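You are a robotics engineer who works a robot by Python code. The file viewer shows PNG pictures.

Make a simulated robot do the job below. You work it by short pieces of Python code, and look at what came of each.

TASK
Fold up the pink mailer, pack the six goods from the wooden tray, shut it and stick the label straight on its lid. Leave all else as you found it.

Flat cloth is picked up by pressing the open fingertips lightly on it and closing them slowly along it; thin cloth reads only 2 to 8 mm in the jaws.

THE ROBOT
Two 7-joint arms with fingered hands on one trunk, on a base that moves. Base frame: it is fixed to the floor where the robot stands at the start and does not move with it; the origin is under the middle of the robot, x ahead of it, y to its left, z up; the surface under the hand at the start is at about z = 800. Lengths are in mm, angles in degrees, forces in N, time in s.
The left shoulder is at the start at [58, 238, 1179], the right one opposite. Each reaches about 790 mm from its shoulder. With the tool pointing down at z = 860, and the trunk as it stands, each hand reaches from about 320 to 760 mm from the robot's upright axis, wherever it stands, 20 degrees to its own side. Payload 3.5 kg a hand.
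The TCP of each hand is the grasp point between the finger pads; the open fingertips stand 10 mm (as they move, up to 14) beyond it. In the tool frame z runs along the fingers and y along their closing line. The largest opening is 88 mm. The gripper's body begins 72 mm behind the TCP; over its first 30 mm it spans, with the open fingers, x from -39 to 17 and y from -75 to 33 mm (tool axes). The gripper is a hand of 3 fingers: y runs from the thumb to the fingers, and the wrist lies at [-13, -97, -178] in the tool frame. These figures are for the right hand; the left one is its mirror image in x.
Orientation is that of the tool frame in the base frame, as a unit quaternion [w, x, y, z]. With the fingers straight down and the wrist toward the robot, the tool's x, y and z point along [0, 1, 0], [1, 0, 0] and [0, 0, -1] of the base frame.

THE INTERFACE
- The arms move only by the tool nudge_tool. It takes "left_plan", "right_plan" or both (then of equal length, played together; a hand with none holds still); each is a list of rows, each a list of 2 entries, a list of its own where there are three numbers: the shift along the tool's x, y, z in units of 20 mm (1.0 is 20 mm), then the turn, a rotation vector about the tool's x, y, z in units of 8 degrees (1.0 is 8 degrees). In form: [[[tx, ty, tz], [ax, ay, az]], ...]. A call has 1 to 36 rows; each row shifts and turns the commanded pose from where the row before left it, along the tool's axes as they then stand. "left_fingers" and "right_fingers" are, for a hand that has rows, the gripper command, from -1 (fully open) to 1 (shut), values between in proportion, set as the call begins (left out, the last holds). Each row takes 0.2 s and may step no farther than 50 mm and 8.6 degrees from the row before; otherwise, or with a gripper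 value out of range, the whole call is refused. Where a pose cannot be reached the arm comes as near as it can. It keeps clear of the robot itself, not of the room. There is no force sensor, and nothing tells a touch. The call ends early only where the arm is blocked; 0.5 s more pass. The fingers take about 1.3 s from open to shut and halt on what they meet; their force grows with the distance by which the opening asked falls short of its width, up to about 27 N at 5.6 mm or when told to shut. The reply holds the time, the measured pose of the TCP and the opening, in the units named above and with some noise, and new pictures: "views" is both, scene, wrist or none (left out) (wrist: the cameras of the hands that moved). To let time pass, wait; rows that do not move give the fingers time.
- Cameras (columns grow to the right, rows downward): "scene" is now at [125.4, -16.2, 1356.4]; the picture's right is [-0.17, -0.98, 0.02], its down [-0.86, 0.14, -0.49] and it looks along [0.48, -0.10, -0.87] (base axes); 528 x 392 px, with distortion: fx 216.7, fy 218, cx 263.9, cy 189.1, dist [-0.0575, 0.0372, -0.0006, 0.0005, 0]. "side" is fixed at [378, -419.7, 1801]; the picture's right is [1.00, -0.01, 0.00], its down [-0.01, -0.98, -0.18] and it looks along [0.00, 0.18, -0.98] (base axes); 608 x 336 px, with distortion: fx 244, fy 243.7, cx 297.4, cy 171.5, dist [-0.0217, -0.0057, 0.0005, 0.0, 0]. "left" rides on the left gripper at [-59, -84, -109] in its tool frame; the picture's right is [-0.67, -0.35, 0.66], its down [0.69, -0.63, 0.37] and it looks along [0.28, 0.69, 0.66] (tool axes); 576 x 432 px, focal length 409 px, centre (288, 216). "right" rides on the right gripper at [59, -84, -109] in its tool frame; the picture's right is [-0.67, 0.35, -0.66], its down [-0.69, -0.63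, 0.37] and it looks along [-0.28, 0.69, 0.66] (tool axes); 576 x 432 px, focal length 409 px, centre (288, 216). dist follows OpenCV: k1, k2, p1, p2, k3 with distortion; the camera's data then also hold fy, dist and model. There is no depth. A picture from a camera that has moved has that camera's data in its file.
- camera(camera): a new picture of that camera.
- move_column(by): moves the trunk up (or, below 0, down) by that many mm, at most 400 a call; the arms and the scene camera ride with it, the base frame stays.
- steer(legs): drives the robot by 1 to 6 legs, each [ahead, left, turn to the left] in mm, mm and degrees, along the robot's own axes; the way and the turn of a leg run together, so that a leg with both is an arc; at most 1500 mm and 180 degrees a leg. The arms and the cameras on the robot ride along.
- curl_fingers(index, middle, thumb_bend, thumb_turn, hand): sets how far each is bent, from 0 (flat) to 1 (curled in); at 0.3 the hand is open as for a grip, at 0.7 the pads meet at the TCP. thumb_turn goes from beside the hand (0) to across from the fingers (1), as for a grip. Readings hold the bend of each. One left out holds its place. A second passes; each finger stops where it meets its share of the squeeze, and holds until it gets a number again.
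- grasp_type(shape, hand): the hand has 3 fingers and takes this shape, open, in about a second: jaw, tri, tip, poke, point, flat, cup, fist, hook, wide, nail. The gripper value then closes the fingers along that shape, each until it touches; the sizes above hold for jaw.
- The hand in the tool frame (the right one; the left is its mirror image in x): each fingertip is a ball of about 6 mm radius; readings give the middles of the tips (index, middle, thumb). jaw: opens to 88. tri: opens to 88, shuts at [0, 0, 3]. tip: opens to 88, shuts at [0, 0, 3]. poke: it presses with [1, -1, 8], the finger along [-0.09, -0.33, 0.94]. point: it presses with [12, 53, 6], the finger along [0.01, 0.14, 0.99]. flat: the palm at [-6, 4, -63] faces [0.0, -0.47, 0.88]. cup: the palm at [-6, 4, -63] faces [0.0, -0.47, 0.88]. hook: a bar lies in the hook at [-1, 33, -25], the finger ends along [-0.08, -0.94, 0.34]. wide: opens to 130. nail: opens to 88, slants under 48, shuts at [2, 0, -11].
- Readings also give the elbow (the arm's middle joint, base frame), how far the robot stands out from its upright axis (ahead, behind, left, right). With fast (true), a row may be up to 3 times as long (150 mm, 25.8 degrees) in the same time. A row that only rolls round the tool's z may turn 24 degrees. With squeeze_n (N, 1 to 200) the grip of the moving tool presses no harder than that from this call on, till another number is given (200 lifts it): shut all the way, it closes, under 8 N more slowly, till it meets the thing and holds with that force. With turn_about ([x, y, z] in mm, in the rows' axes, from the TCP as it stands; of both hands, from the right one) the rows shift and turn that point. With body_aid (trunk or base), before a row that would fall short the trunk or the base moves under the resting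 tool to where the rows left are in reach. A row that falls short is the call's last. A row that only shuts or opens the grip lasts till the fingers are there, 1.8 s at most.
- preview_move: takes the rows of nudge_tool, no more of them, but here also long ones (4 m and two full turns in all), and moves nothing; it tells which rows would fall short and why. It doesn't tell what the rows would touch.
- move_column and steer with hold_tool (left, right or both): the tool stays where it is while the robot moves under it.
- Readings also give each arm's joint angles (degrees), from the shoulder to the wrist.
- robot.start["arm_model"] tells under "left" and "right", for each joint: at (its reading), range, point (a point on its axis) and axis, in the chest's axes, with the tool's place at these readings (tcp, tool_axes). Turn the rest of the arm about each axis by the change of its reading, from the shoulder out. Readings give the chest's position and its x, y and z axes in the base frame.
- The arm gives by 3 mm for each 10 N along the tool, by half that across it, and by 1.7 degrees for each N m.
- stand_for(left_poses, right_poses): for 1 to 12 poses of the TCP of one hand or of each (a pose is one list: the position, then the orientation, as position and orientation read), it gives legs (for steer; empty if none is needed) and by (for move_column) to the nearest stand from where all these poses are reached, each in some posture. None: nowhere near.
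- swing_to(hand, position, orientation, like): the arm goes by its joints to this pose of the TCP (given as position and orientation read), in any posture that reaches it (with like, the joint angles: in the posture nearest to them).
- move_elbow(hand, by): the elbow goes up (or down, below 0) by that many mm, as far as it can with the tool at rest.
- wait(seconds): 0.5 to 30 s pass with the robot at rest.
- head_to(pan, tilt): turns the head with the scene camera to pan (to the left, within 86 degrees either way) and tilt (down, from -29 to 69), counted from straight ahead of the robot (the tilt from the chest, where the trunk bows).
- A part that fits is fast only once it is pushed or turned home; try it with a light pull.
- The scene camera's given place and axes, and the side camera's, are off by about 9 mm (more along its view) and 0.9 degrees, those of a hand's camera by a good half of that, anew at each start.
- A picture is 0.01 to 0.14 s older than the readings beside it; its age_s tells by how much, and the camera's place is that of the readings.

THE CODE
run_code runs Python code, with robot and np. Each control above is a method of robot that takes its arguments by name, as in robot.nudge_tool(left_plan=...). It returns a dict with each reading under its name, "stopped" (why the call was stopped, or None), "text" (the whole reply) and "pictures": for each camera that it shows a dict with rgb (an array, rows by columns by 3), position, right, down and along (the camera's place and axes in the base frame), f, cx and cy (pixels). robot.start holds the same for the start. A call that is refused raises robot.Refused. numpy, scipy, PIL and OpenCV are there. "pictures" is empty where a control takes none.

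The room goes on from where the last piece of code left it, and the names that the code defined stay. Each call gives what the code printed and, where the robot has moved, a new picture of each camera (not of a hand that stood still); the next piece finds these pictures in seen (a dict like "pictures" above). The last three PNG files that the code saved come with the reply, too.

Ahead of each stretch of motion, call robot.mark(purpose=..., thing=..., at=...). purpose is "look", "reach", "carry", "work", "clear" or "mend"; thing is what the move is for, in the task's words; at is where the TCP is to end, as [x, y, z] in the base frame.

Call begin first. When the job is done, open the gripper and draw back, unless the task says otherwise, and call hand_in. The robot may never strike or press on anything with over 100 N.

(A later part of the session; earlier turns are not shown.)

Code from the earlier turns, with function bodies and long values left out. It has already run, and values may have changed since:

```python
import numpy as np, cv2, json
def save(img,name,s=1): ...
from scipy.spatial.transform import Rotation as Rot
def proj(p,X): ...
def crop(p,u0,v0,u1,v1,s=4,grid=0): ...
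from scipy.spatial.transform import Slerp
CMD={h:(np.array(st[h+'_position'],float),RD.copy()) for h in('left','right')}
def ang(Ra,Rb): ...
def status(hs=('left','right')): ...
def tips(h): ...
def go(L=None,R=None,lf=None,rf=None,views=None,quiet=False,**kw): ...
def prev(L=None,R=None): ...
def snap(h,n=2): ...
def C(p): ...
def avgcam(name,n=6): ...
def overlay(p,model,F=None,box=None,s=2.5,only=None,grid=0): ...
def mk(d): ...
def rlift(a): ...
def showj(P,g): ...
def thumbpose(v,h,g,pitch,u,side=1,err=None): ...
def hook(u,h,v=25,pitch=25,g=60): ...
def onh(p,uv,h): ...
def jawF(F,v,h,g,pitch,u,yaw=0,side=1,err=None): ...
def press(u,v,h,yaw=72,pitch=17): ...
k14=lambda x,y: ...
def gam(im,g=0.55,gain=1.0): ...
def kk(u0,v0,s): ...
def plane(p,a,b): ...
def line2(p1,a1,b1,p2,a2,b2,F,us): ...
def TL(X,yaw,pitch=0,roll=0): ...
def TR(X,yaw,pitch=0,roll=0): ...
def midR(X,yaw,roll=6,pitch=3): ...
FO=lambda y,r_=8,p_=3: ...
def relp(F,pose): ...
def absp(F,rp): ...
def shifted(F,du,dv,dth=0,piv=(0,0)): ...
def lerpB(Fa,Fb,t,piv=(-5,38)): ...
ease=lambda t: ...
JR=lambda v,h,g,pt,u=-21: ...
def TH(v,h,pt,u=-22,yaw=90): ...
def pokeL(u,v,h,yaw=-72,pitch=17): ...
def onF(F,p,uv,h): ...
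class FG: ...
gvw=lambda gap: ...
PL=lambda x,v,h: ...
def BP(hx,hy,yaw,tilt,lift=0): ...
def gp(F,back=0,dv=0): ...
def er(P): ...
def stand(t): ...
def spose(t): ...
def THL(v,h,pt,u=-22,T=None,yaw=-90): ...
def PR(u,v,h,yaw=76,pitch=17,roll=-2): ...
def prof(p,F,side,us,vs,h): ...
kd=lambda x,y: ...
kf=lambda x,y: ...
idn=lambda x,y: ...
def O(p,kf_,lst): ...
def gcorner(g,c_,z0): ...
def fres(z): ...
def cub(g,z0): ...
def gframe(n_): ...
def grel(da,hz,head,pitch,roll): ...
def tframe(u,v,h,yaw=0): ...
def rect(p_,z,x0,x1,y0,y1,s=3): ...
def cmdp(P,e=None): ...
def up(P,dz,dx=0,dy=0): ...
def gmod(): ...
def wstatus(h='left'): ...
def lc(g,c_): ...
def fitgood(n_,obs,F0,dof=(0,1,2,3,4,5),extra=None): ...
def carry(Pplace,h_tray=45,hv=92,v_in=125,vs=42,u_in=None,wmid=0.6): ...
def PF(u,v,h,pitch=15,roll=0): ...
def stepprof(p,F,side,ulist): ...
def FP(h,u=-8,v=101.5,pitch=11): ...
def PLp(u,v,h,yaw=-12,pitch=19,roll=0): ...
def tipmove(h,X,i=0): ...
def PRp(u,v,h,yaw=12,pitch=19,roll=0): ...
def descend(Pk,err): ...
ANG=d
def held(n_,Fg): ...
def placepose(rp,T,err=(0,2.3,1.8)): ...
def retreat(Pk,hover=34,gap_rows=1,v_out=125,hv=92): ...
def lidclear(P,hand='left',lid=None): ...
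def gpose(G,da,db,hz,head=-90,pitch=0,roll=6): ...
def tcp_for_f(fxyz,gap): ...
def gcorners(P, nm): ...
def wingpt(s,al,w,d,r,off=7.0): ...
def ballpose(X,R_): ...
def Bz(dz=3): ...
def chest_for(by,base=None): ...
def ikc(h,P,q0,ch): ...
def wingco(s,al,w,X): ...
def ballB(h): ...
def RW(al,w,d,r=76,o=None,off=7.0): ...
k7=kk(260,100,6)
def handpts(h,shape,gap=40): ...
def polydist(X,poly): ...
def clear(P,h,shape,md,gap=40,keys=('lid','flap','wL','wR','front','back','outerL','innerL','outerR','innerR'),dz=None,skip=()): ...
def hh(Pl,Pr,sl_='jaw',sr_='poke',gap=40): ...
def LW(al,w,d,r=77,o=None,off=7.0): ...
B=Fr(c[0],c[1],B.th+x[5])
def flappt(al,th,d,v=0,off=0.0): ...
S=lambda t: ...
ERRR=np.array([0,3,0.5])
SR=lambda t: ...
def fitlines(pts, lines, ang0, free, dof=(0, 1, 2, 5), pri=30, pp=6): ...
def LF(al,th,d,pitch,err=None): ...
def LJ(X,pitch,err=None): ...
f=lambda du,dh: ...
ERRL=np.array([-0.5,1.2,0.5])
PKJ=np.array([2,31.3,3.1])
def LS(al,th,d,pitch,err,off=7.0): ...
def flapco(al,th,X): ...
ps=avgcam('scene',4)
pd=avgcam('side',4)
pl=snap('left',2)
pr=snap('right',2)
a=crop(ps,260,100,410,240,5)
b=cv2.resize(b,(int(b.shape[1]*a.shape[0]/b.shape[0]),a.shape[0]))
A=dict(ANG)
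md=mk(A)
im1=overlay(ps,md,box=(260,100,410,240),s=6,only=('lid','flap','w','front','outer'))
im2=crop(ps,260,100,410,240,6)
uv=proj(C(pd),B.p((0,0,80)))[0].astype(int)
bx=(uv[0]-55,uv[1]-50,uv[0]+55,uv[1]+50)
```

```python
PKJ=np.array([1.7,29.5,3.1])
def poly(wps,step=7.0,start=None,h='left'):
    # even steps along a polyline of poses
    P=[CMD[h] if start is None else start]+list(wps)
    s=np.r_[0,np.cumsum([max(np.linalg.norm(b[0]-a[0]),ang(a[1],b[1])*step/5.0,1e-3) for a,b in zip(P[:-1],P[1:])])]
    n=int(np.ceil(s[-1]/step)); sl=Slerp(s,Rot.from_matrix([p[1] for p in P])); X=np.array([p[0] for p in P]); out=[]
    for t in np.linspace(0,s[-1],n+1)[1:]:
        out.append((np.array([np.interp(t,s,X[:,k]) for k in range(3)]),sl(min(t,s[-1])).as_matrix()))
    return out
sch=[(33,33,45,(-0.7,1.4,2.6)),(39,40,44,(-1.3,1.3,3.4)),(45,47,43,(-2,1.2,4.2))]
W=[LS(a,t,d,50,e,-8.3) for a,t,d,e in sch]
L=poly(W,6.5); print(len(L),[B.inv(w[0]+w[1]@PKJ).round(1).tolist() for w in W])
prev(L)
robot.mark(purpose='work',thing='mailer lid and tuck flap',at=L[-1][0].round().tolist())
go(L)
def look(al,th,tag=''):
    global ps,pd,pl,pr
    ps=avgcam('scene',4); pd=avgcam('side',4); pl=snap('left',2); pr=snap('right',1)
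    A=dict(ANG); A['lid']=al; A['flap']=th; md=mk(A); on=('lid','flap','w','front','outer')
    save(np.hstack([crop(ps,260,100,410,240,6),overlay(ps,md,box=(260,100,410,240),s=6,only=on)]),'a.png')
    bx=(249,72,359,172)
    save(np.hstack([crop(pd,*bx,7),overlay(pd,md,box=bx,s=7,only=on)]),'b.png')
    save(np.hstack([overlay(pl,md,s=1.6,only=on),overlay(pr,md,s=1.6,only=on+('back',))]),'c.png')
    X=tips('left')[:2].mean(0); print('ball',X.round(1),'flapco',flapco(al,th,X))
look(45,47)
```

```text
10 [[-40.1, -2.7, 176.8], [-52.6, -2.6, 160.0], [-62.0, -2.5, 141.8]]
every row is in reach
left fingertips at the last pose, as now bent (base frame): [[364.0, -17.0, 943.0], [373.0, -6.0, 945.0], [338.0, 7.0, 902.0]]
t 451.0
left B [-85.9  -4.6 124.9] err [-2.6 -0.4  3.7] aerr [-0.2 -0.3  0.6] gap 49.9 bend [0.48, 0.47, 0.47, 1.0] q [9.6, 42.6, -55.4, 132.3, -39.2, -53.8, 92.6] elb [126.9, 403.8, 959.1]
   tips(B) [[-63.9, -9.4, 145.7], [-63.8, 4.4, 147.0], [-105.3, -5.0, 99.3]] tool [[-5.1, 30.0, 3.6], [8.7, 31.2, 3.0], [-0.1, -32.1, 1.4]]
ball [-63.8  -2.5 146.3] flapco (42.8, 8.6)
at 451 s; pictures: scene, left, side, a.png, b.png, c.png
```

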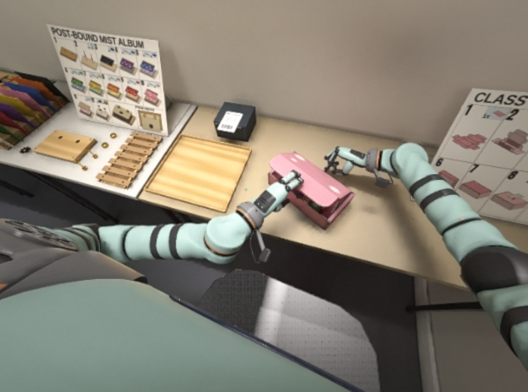

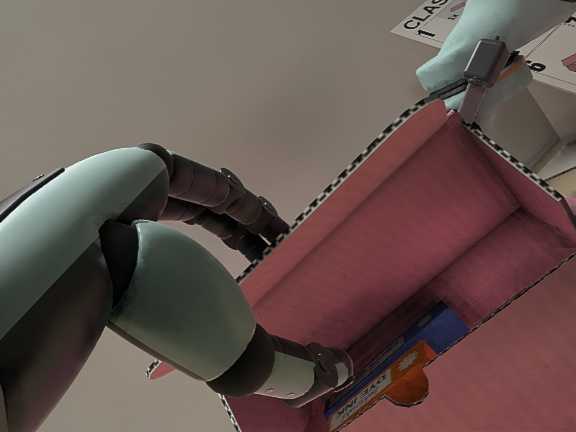

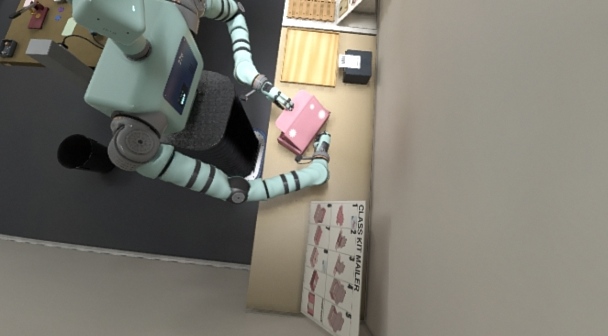

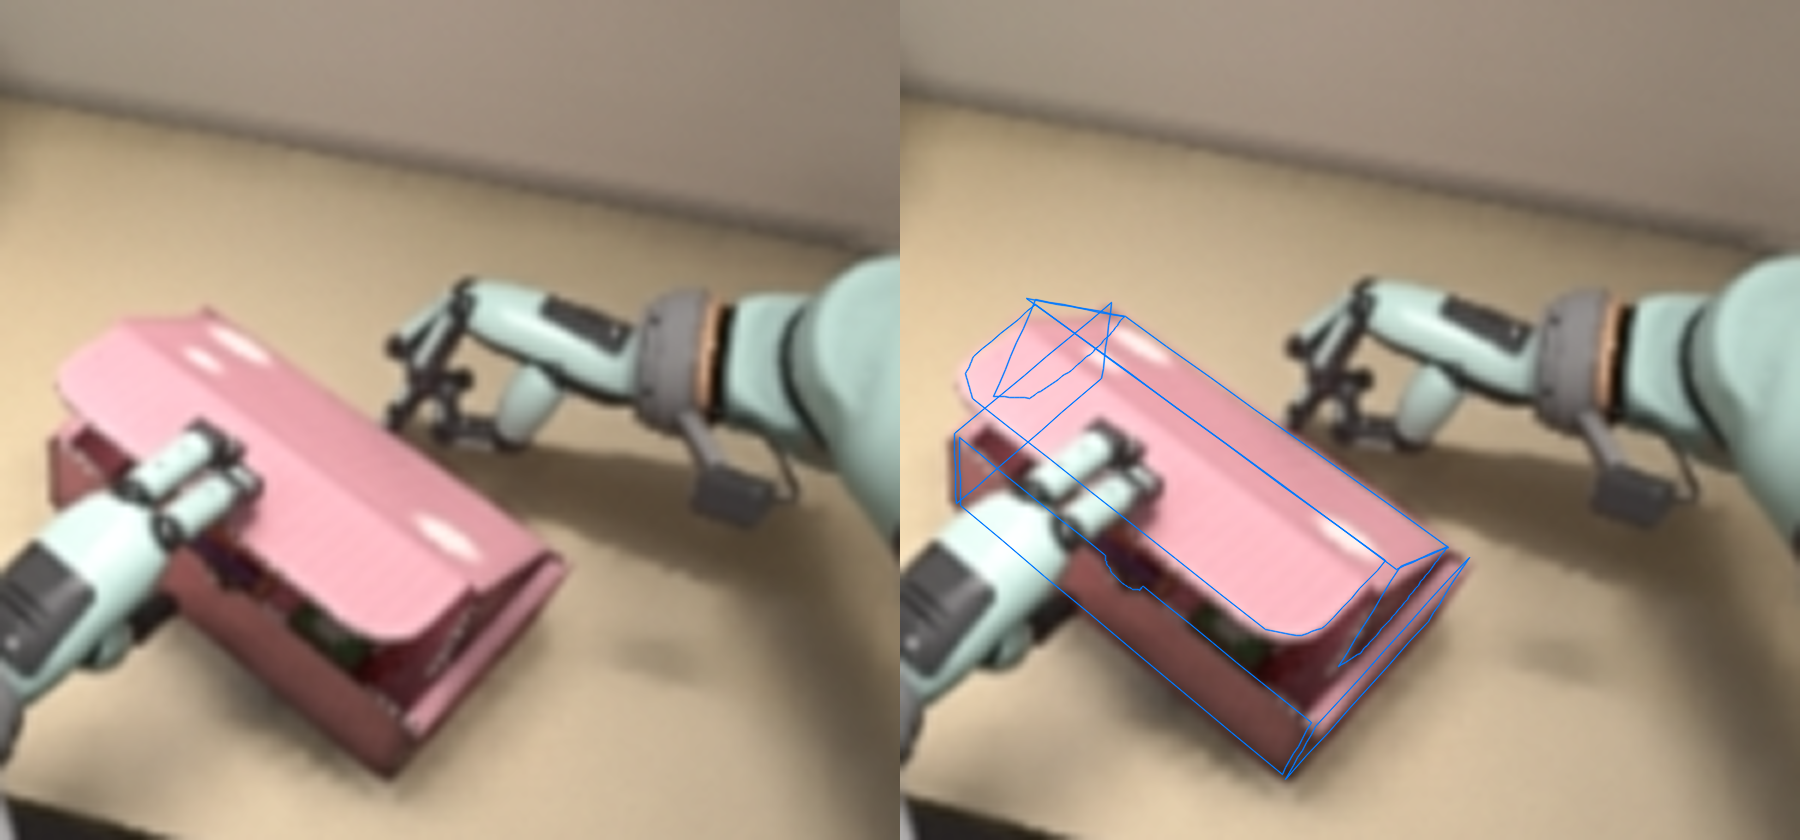

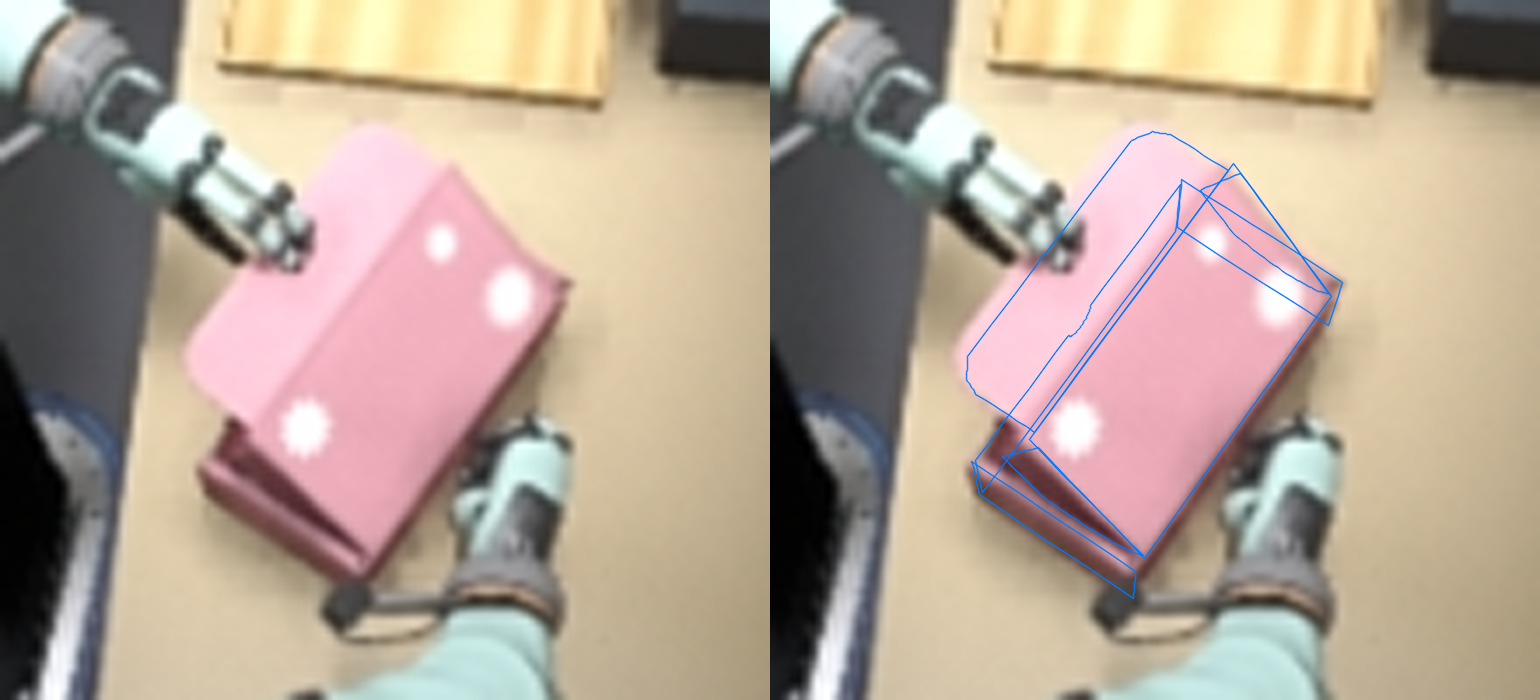

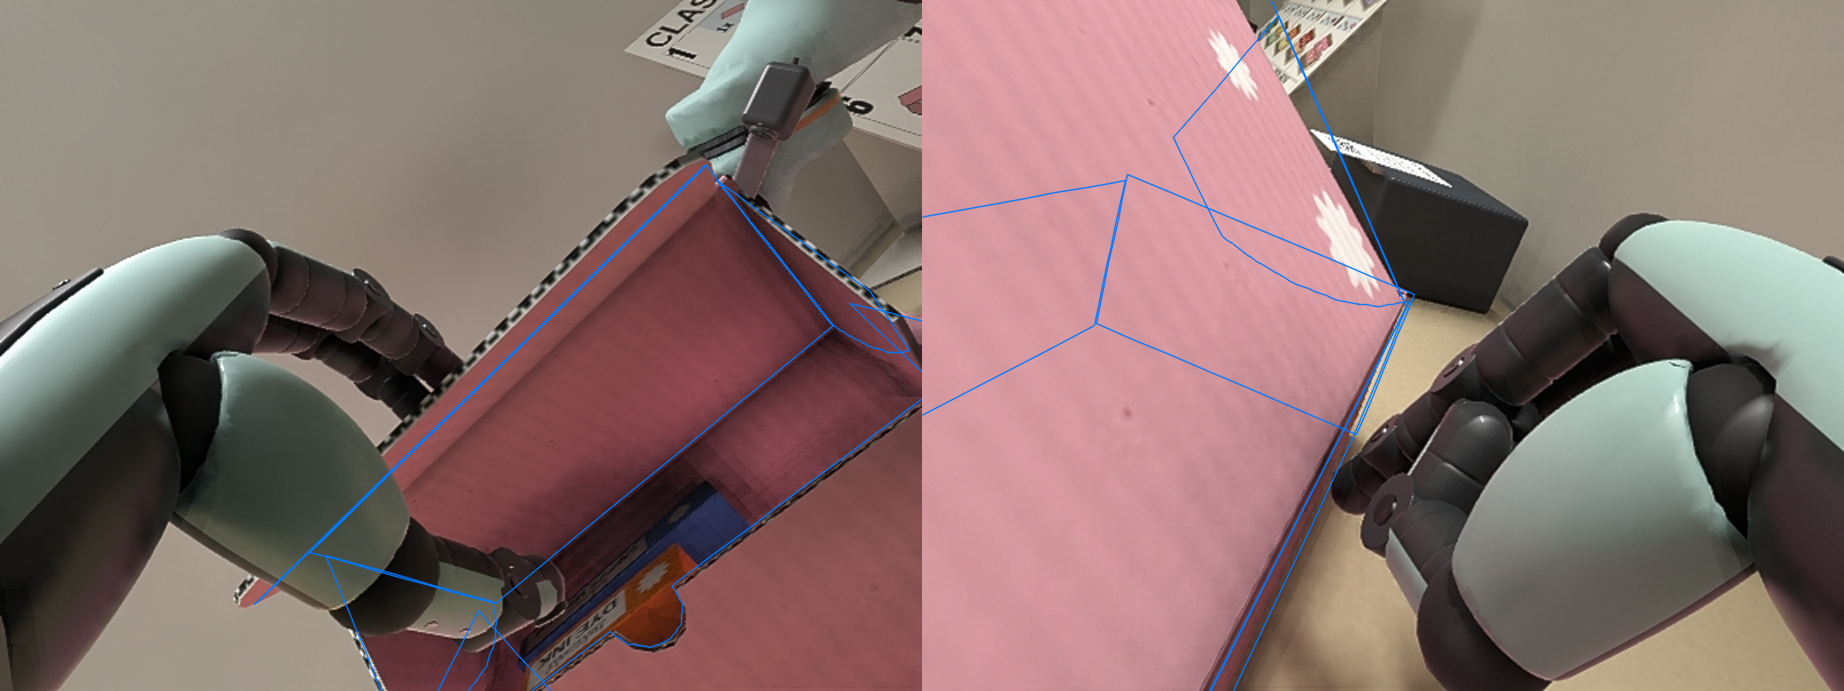

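```python
kd=kk(249,72,7); kl=kk(0,0,1.6)
pts=[(ps,k7(473,584),'flap',7),(ps,k7(480,592),'lid',2),(pd,kd(451,163),'lid',1),(pd,kd(246,432),'lid',2),(ps,k7(388,778),'front',-1)]
lines=[(pl,kl(560,275),'flap',3,4),(pl,kl(450,385),'flap',3,4),(ps,k7(300,583),'flap',3,4),(pd,kd(230,283),'flap',3,4),(pr,kl(1290-922,120),'lid',0,1),(pl,kl(800,480),'front',1,2),(pl,kl(580,668),'front',1,2)]
A=dict(ANG); A['lid']=50; A['flap']=33
x,d=fitlines(pts,lines,A,['lid','flap'],pp=2)
X=tips('left')[:2].mean(0); print(flapco(d['lid'],d['flap'],X))
md=mk(d); on=('lid','flap','w','front','outer')
save(np.hstack([overlay(ps,md,box=(260,100,410,240),s=6,only=on),cv2.resize(overlay(pd,md,box=(249,72,359,172),s=7,only=on),(924,840))]),'a.png')
save(np.hstack([overlay(pl,md,s=1.6,only=on),overlay(pr,md,s=1.6,only=on+('back',))]),'c.png')
status()
```

```text
pose [-0.4 -0.7  0.   0.   0.   1.2] {'lid': 51.4, 'flap': 26.2} res [0.4 0.4 1.4 1.6 1.1] [ 0.   0.2 -1.2  0.6 -0.5 -1.7  3.4]
(37.7, 8.3)
left B [-85.9  -4.6 124.9] err [-2.6 -0.4  3.7] aerr [-0.2 -0.3  0.6] gap 49.9 bend [0.48, 0.47, 0.47, 1.0] q [9.6, 42.6, -55.4, 132.3, -39.2, -53.8, 92.6] elb [126.9, 403.8, 959.1]
   tips(B) [[-63.9, -9.4, 145.7], [-63.8, 4.4, 147.0], [-105.3, -5.0, 99.3]] tool [[-5.1, 30.0, 3.6], [8.7, 31.2, 3.0], [-0.1, -32.1, 1.4]]
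right B [67.8 -0.2 53.2] err [ 1.6  3.2 -2.2] aerr [-0.4 -0.3  0.2] gap 0.1 bend [0.71, 0.93, 1.0, 1.0] q [52.8, 19.5, -42.3, 49.8, 135.0, -68.6, -39.2] elb [191.3, -330.6, 1019.0]
   tips(B) [[64.9, -1.2, 51.8], [93.1, -18.1, 79.9], [79.4, -16.7, 81.4]] tool [[2.0, -1.6, 2.2], [-6.9, -3.9, -40.1], [5.6, -2.8, -34.1]]
at 451 s; pictures: a.png, c.png
```

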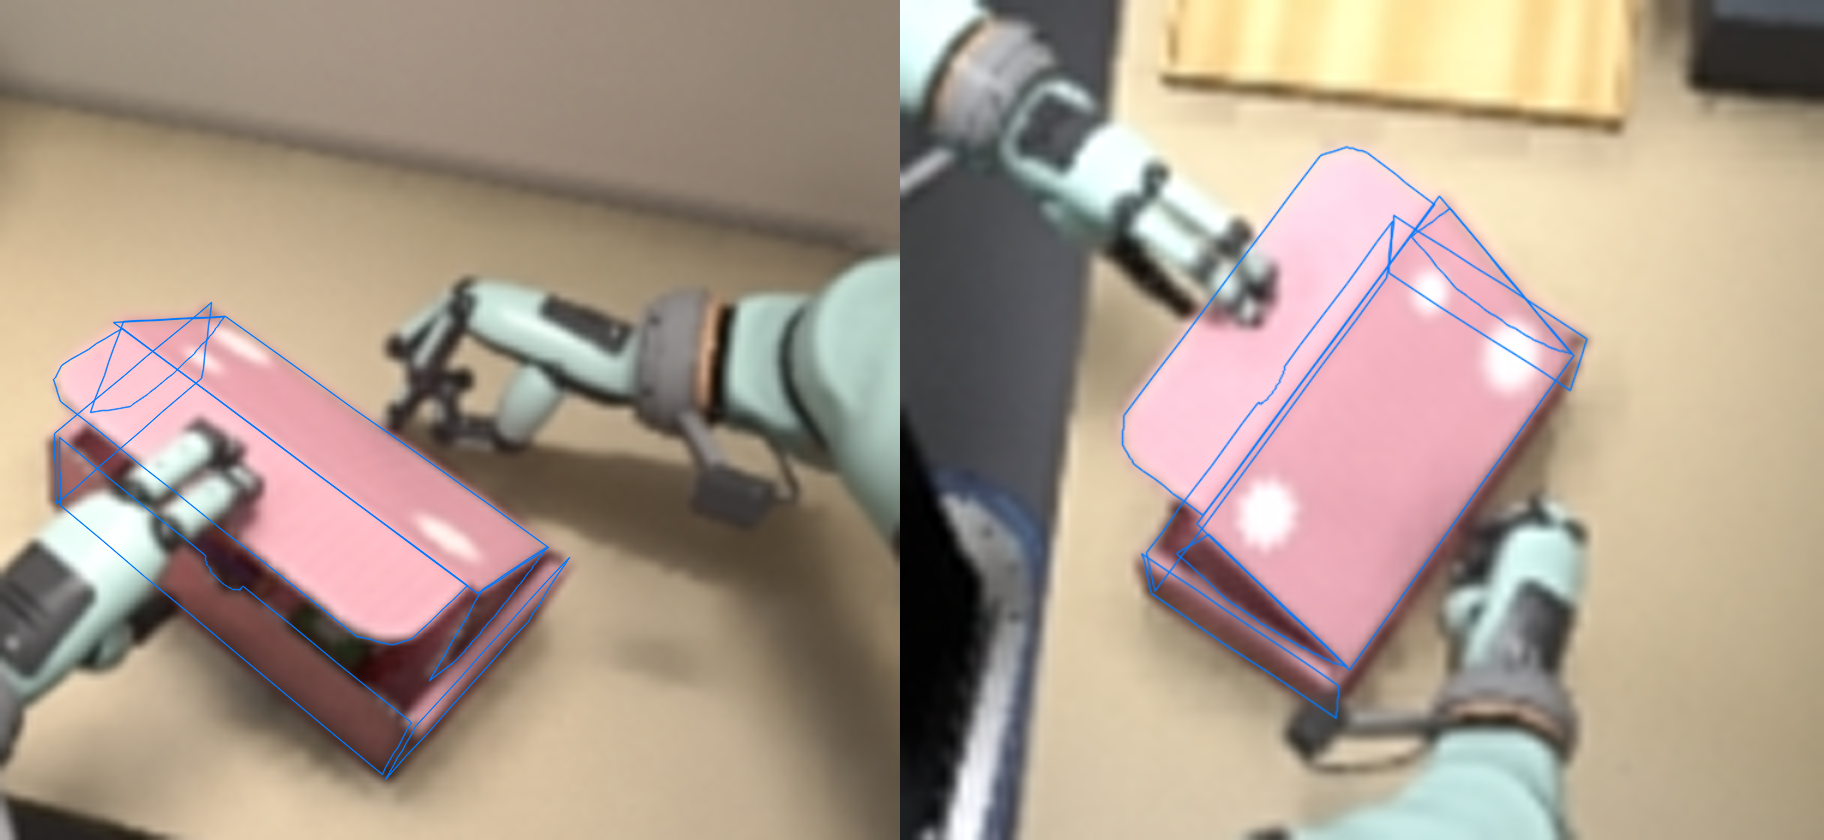

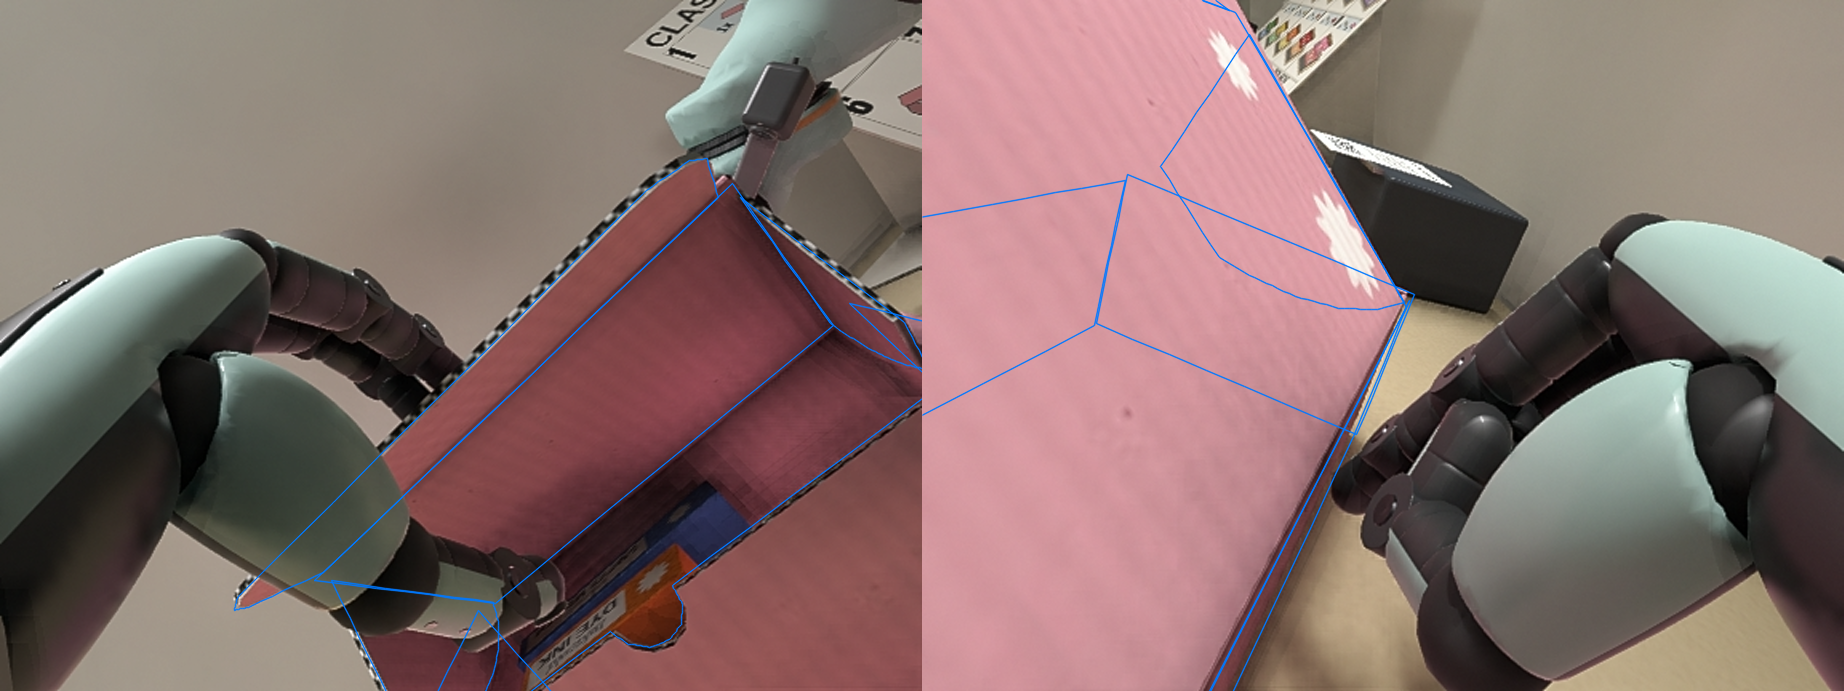

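```python
PKJ=np.array([1.8,30.6,3.3])
sch=[(58,27,36.5,46,(-2.5,-0.3,3.6)),(65,28,35.3,42,(-2.5,-0.3,3.6)),(72,29,34.2,38,(-2.5,-0.3,3.6)),(78,29,35,35,(-2.3,-0.3,3.5))]
W=[LS(a,t,d,p,e,-8.3) for a,t,d,p,e in sch]
L=poly(W,8); print(len(L),[B.inv(w[0]+w[1]@PKJ).round(1).tolist() for w in W])
prev(L+poly([LS(88,35,36,30,(-2.5,0,3.6),-8.3)],8,start=L[-1]))
robot.mark(purpose='work',thing='mailer lid and tuck flap',at=L[-1][0].round().tolist())
go(L)
look(78,29)
```

```text
8 [[-69.2, -1.0, 127.8], [-75.5, -1.0, 111.2], [-79.8, -1.0, 94.1], [-83.7, -1.0, 79.3]]
every row is in reach
left fingertips at the last pose, as now bent (base frame): [[346.0, -4.0, 853.0], [354.0, 8.0, 853.0], [304.0, 32.0, 822.0]]
t 453.1
left B [-113.7   -4.    64.1] err [-3.  -1.2 -0.3] aerr [0.  0.2 0.5] gap 49.9 bend [0.47, 0.47, 0.47, 1.0] q [9.7, 44.6, -58.1, 132.2, -21.5, -59.9, 85.6] elb [129.6, 412.4, 966.2]
   tips(B) [[-87.0, -8.9, 78.3], [-86.5, 4.9, 79.5], [-139.3, -4.4, 44.6]] tool [[-5.1, 30.0, 3.6], [8.7, 31.2, 3.0], [-0.1, -32.1, 1.4]]
ball [-86.7  -2.   78.9] flapco (36.8, 4.8)
at 453 s; pictures: scene, left, side, a.png, b.png, c.png
```

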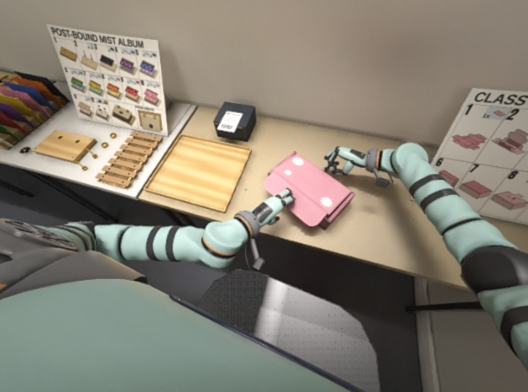

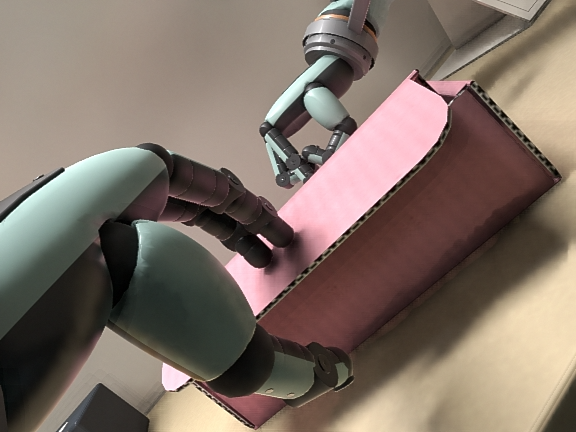

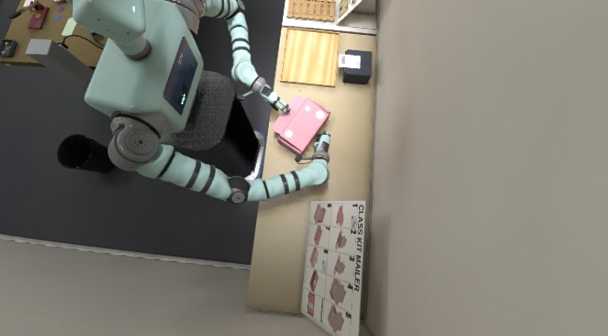

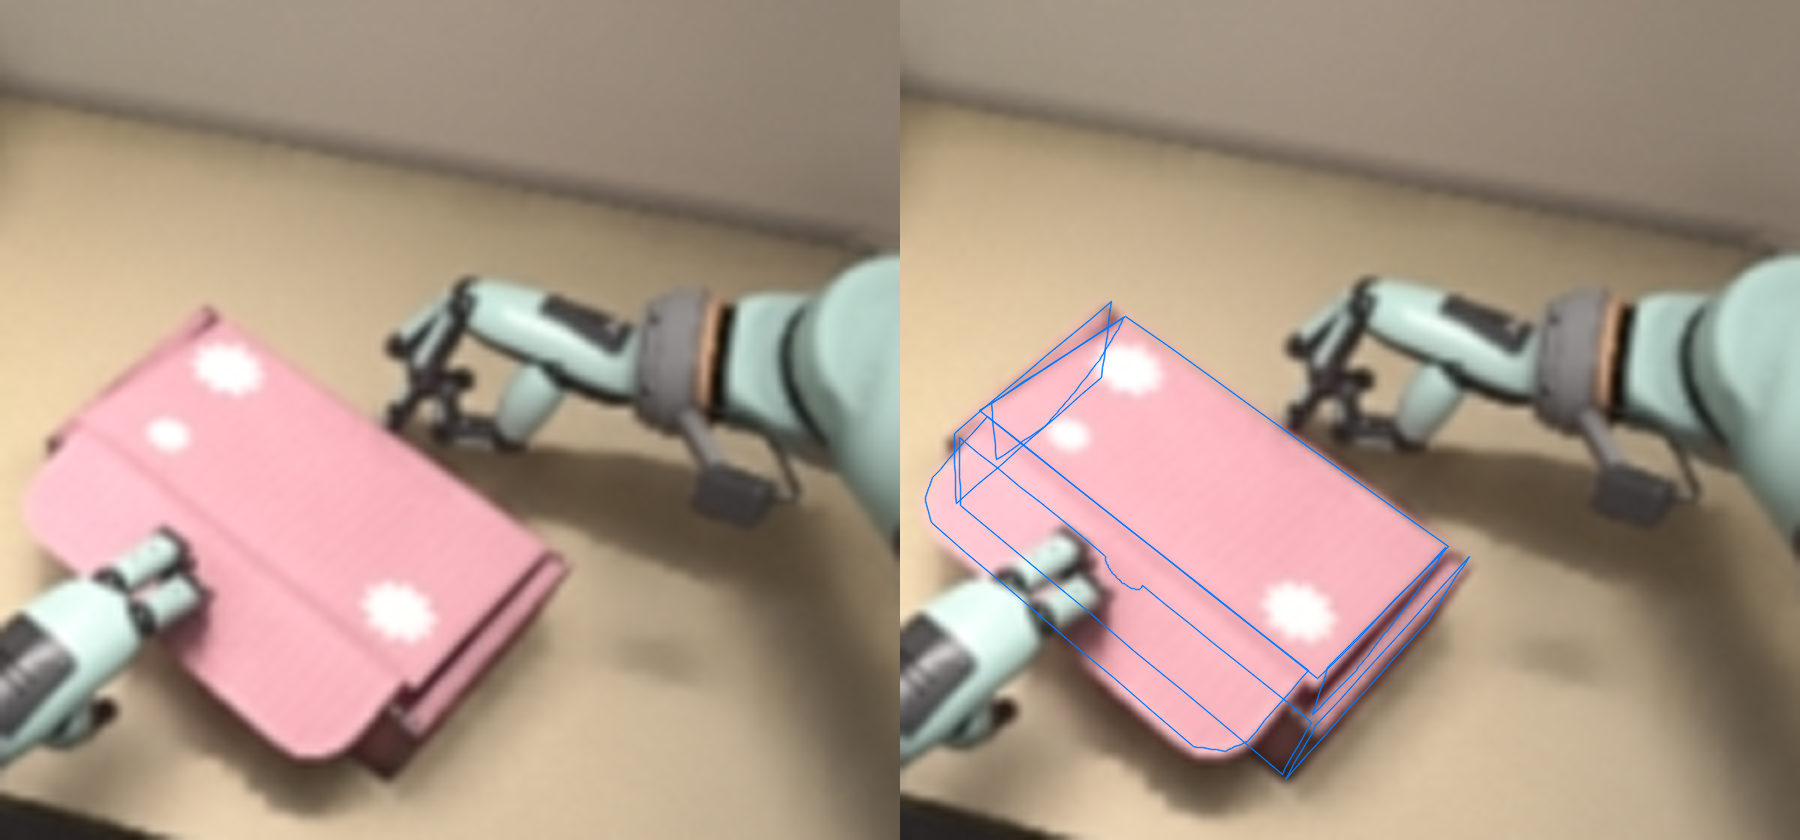

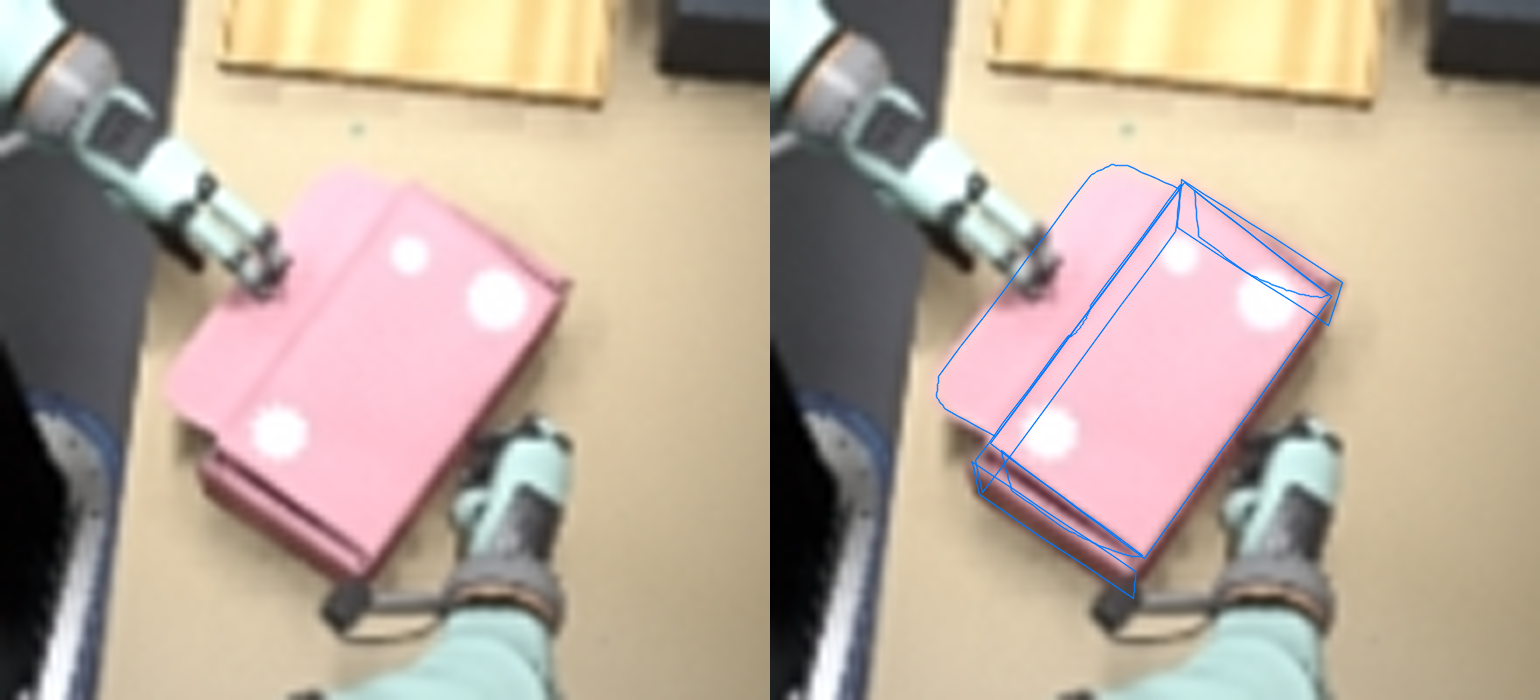

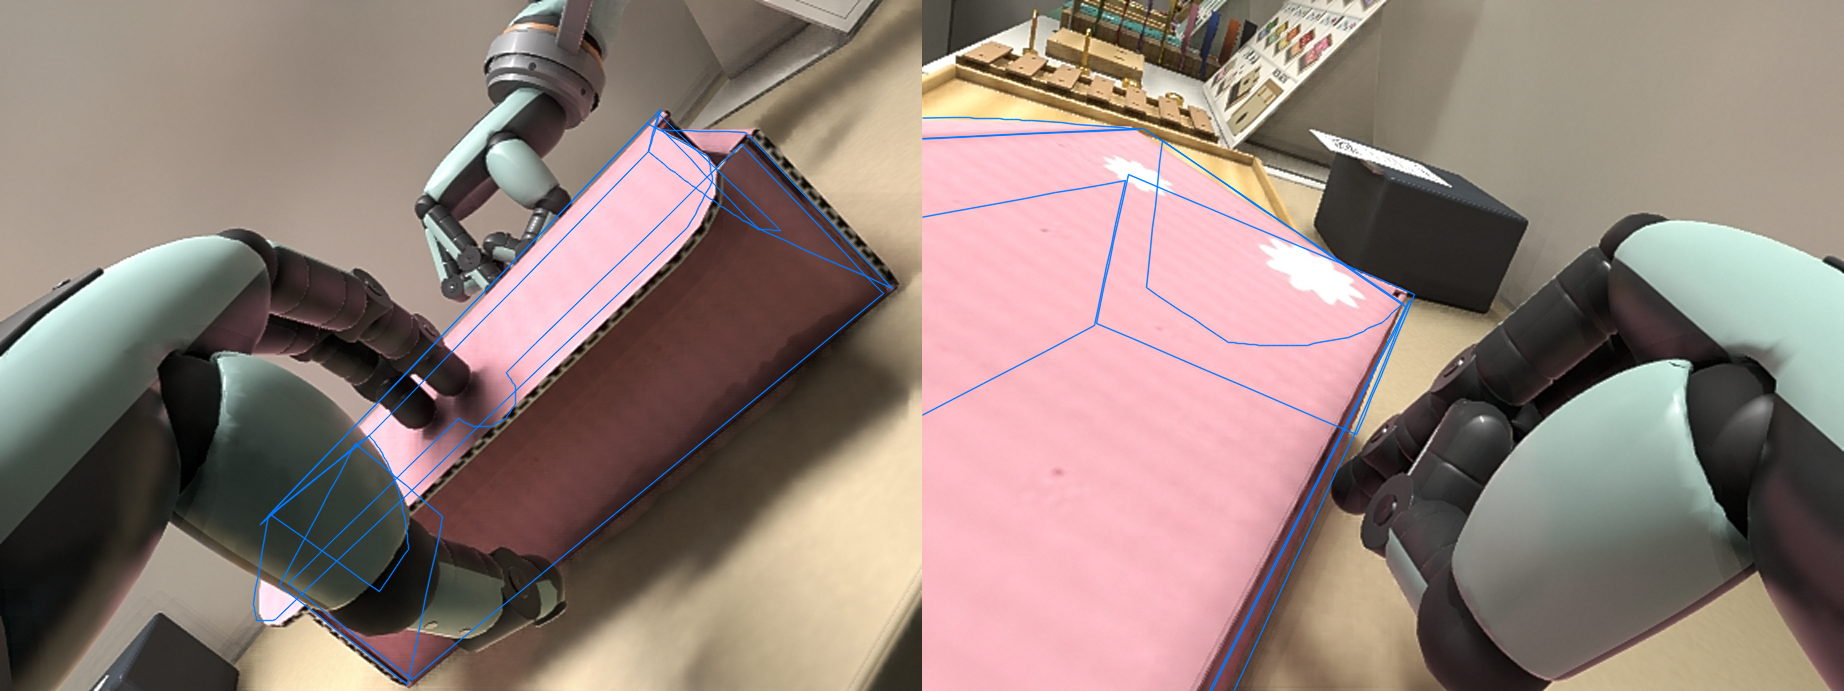

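```python
sch=[(84,29,36.5,32,(-3,-1,0)),(88,34,36.5,30,(-3.3,-1,0.5)),(87.5,46,35.2,30,(-3.8,-1,1)),(86,57,34,31,(-4.3,-1,1.3)),(84,66,33,32,(-4.6,-1,1.3))]
W=[LS(a,t,d,p,e,-8.3) for a,t,d,p,e in sch]
L=poly(W,6); print(len(L),[B.inv(w[0]+w[1]@PKJ).round(1).tolist() for w in W])
prev(L)
robot.mark(purpose='work',thing='mailer tuck flap',at=L[-1][0].round().tolist())
go(L); status(['right'])
look(84,66)
```

```text
7 [[-85.7, -0.3, 67.2], [-84.5, -0.3, 53.5], [-79.8, -0.3, 48.0], [-75.0, -0.3, 46.6], [-71.0, -0.3, 48.1]]
every row is in reach
left fingertips at the last pose, as now bent (base frame): [[358.0, -11.0, 851.0], [366.0, 1.0, 851.0], [317.0, 24.0, 818.0]]
t 455.0
left B [-103.1   -1.6   39.8] err [-4.4  0.5  5.1] aerr [ 0.1 -0.1  0.2] gap 48.3 bend [0.5, 0.48, 0.47, 1.0] q [11.3, 42.9, -58.3, 127.0, -19.6, -57.5, 84.6] elb [137.8, 400.6, 958.0]
   tips(B) [[-77.2, -7.1, 51.6], [-75.7, 7.7, 53.0], [-129.6, -1.7, 21.6]] tool [[-5.6, 28.2, 3.8], [9.2, 30.2, 3.4], [-0.1, -32.1, 1.4]]
right B [68.9 -1.4 53.7] err [ 2.7  2.  -1.7] aerr [-0.4 -0.2  0.4] gap 0.1 bend [0.71, 0.93, 1.0, 1.0] q [53.0, 19.5, -42.3, 49.6, 135.1, -68.7, -39.2] elb [189.6, -329.9, 1019.2]
   tips(B) [[66.0, -2.4, 52.3], [94.3, -19.2, 80.3], [80.5, -17.9, 81.9]] tool [[2.0, -1.6, 2.2], [-6.9, -3.9, -40.1], [5.6, -2.8, -34.1]]
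ball [-76.5   0.3  52.3] flapco (31.0, 10.5)
at 455 s; pictures: scene, left, side, a.png, b.png, c.png
```

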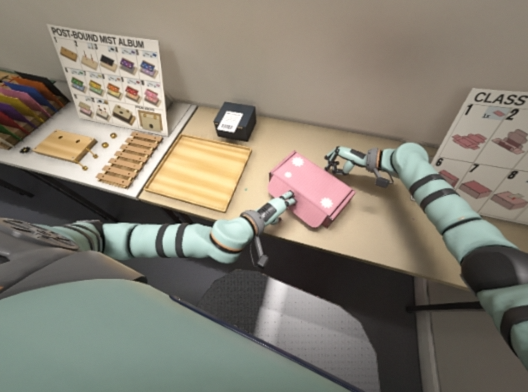

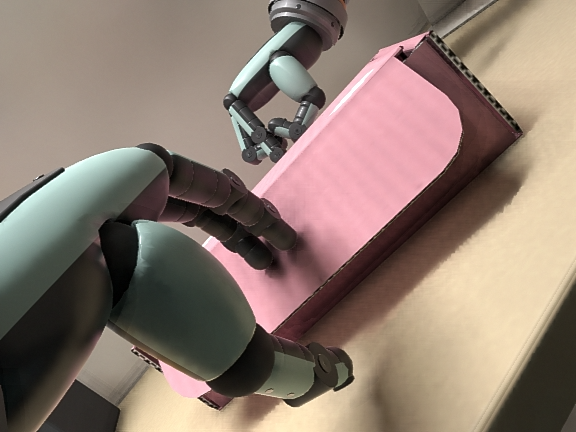

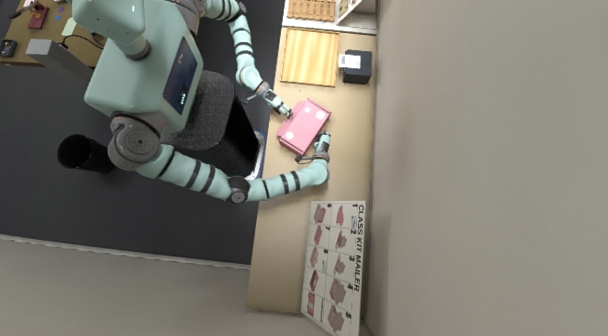

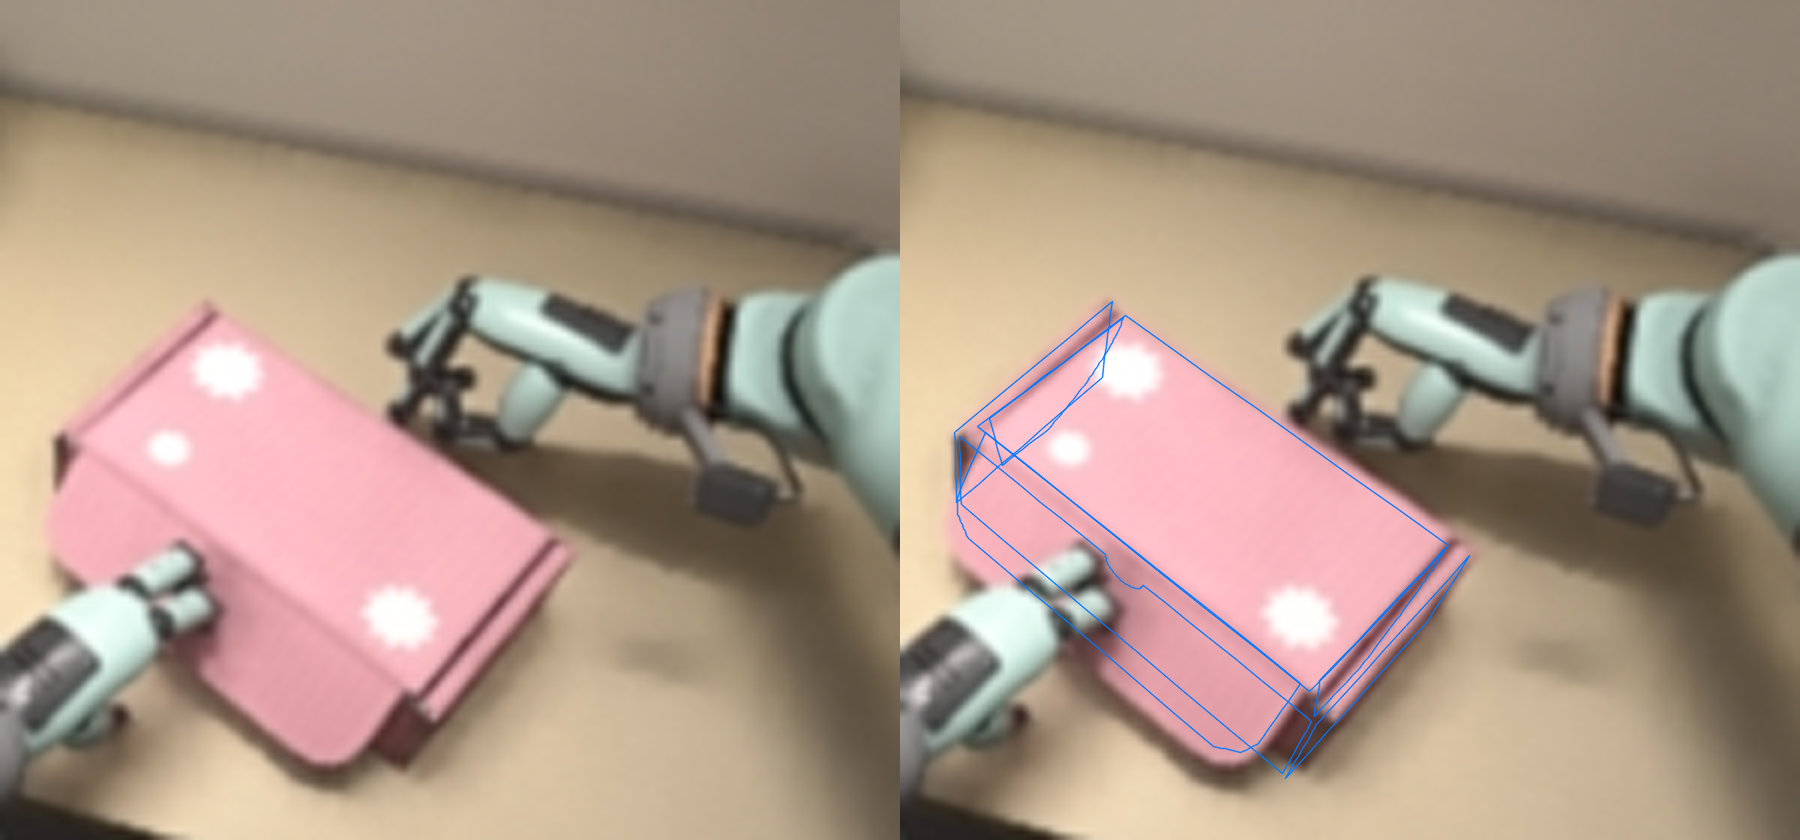

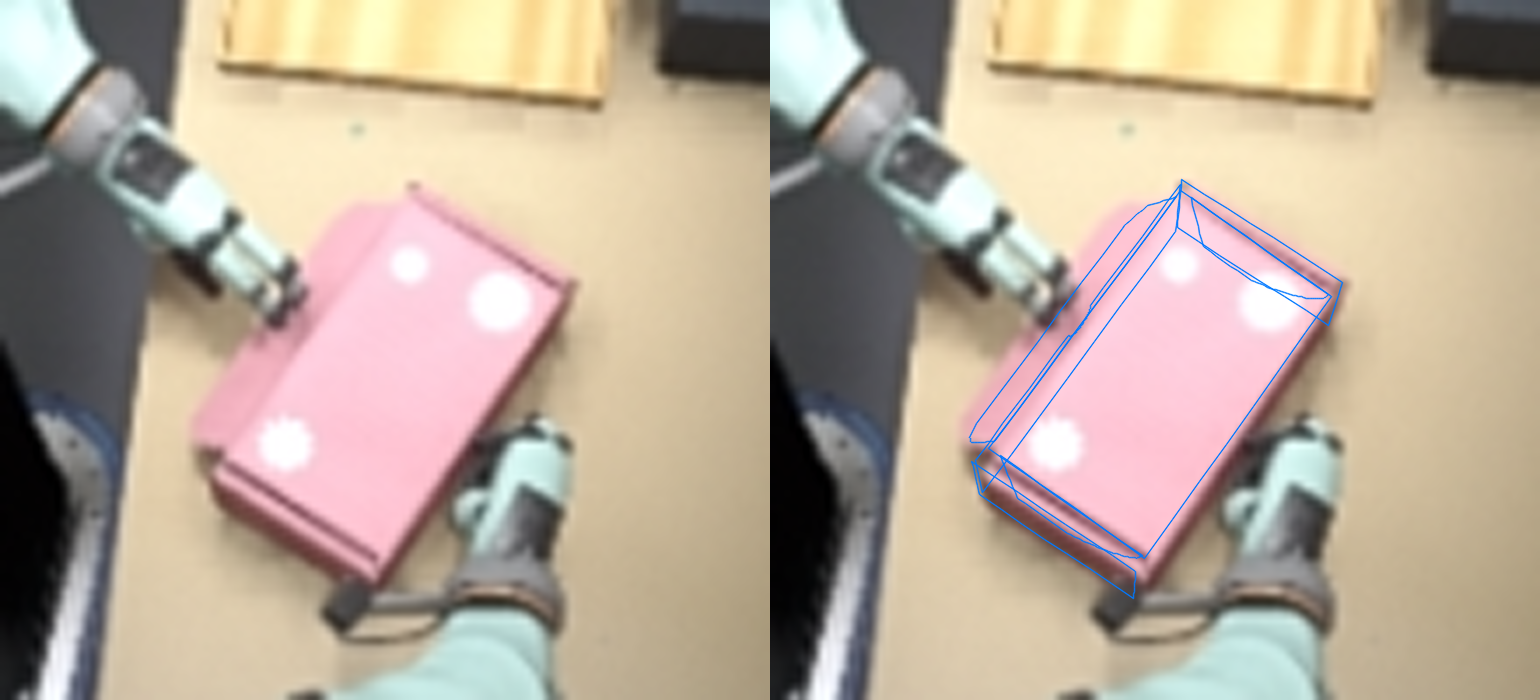

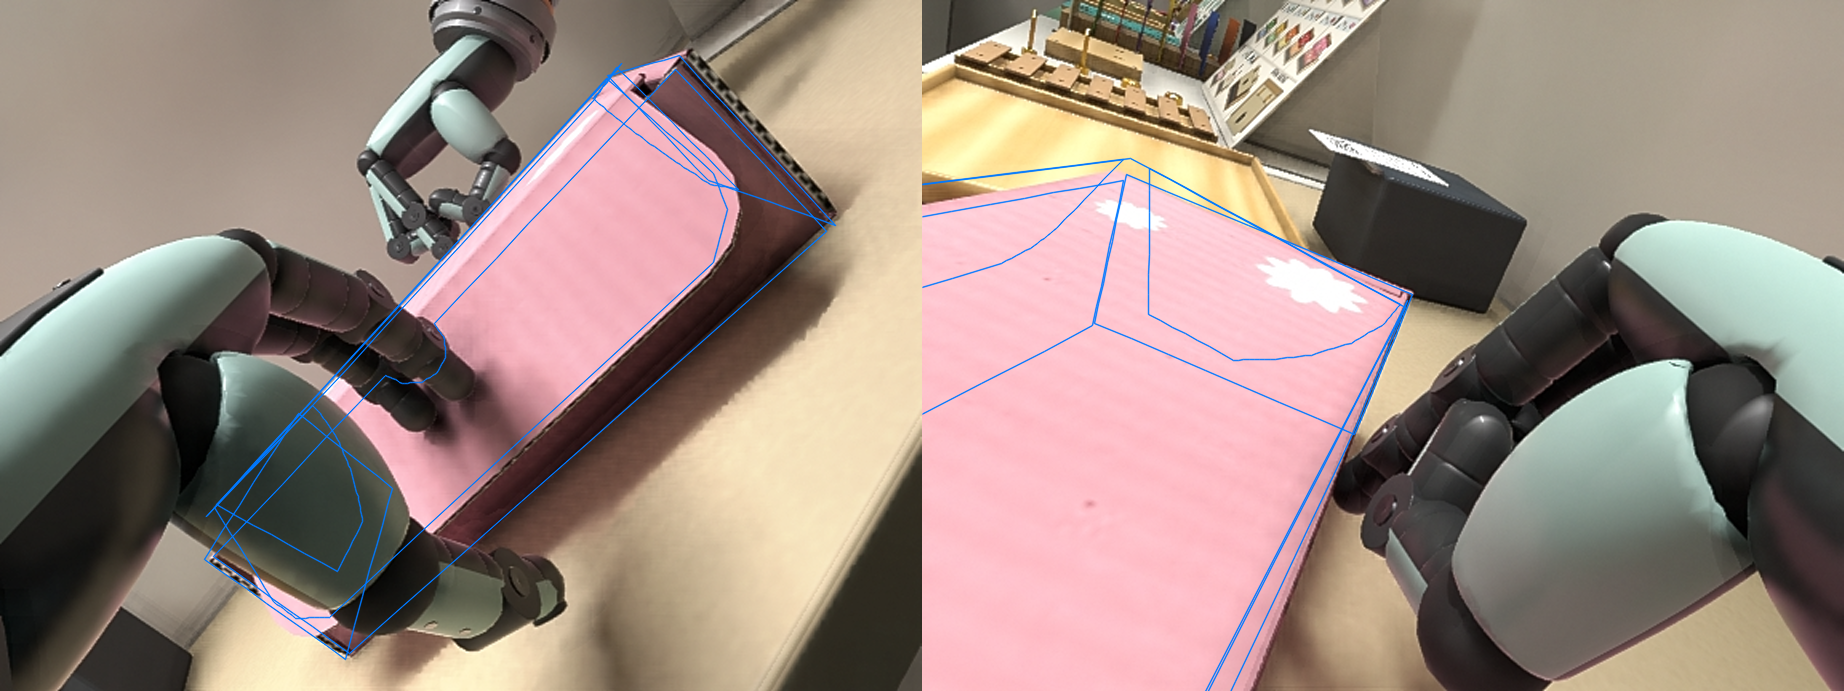

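```python
save(crop(pl,330,10,550,200,6),'a.png')
save(crop(pl,100,220,320,420,5),'b.png')
save(crop(pr,100,80,340,260,5),'c.png')
```

```text
at 455 s; pictures: a.png, b.png, c.png
```

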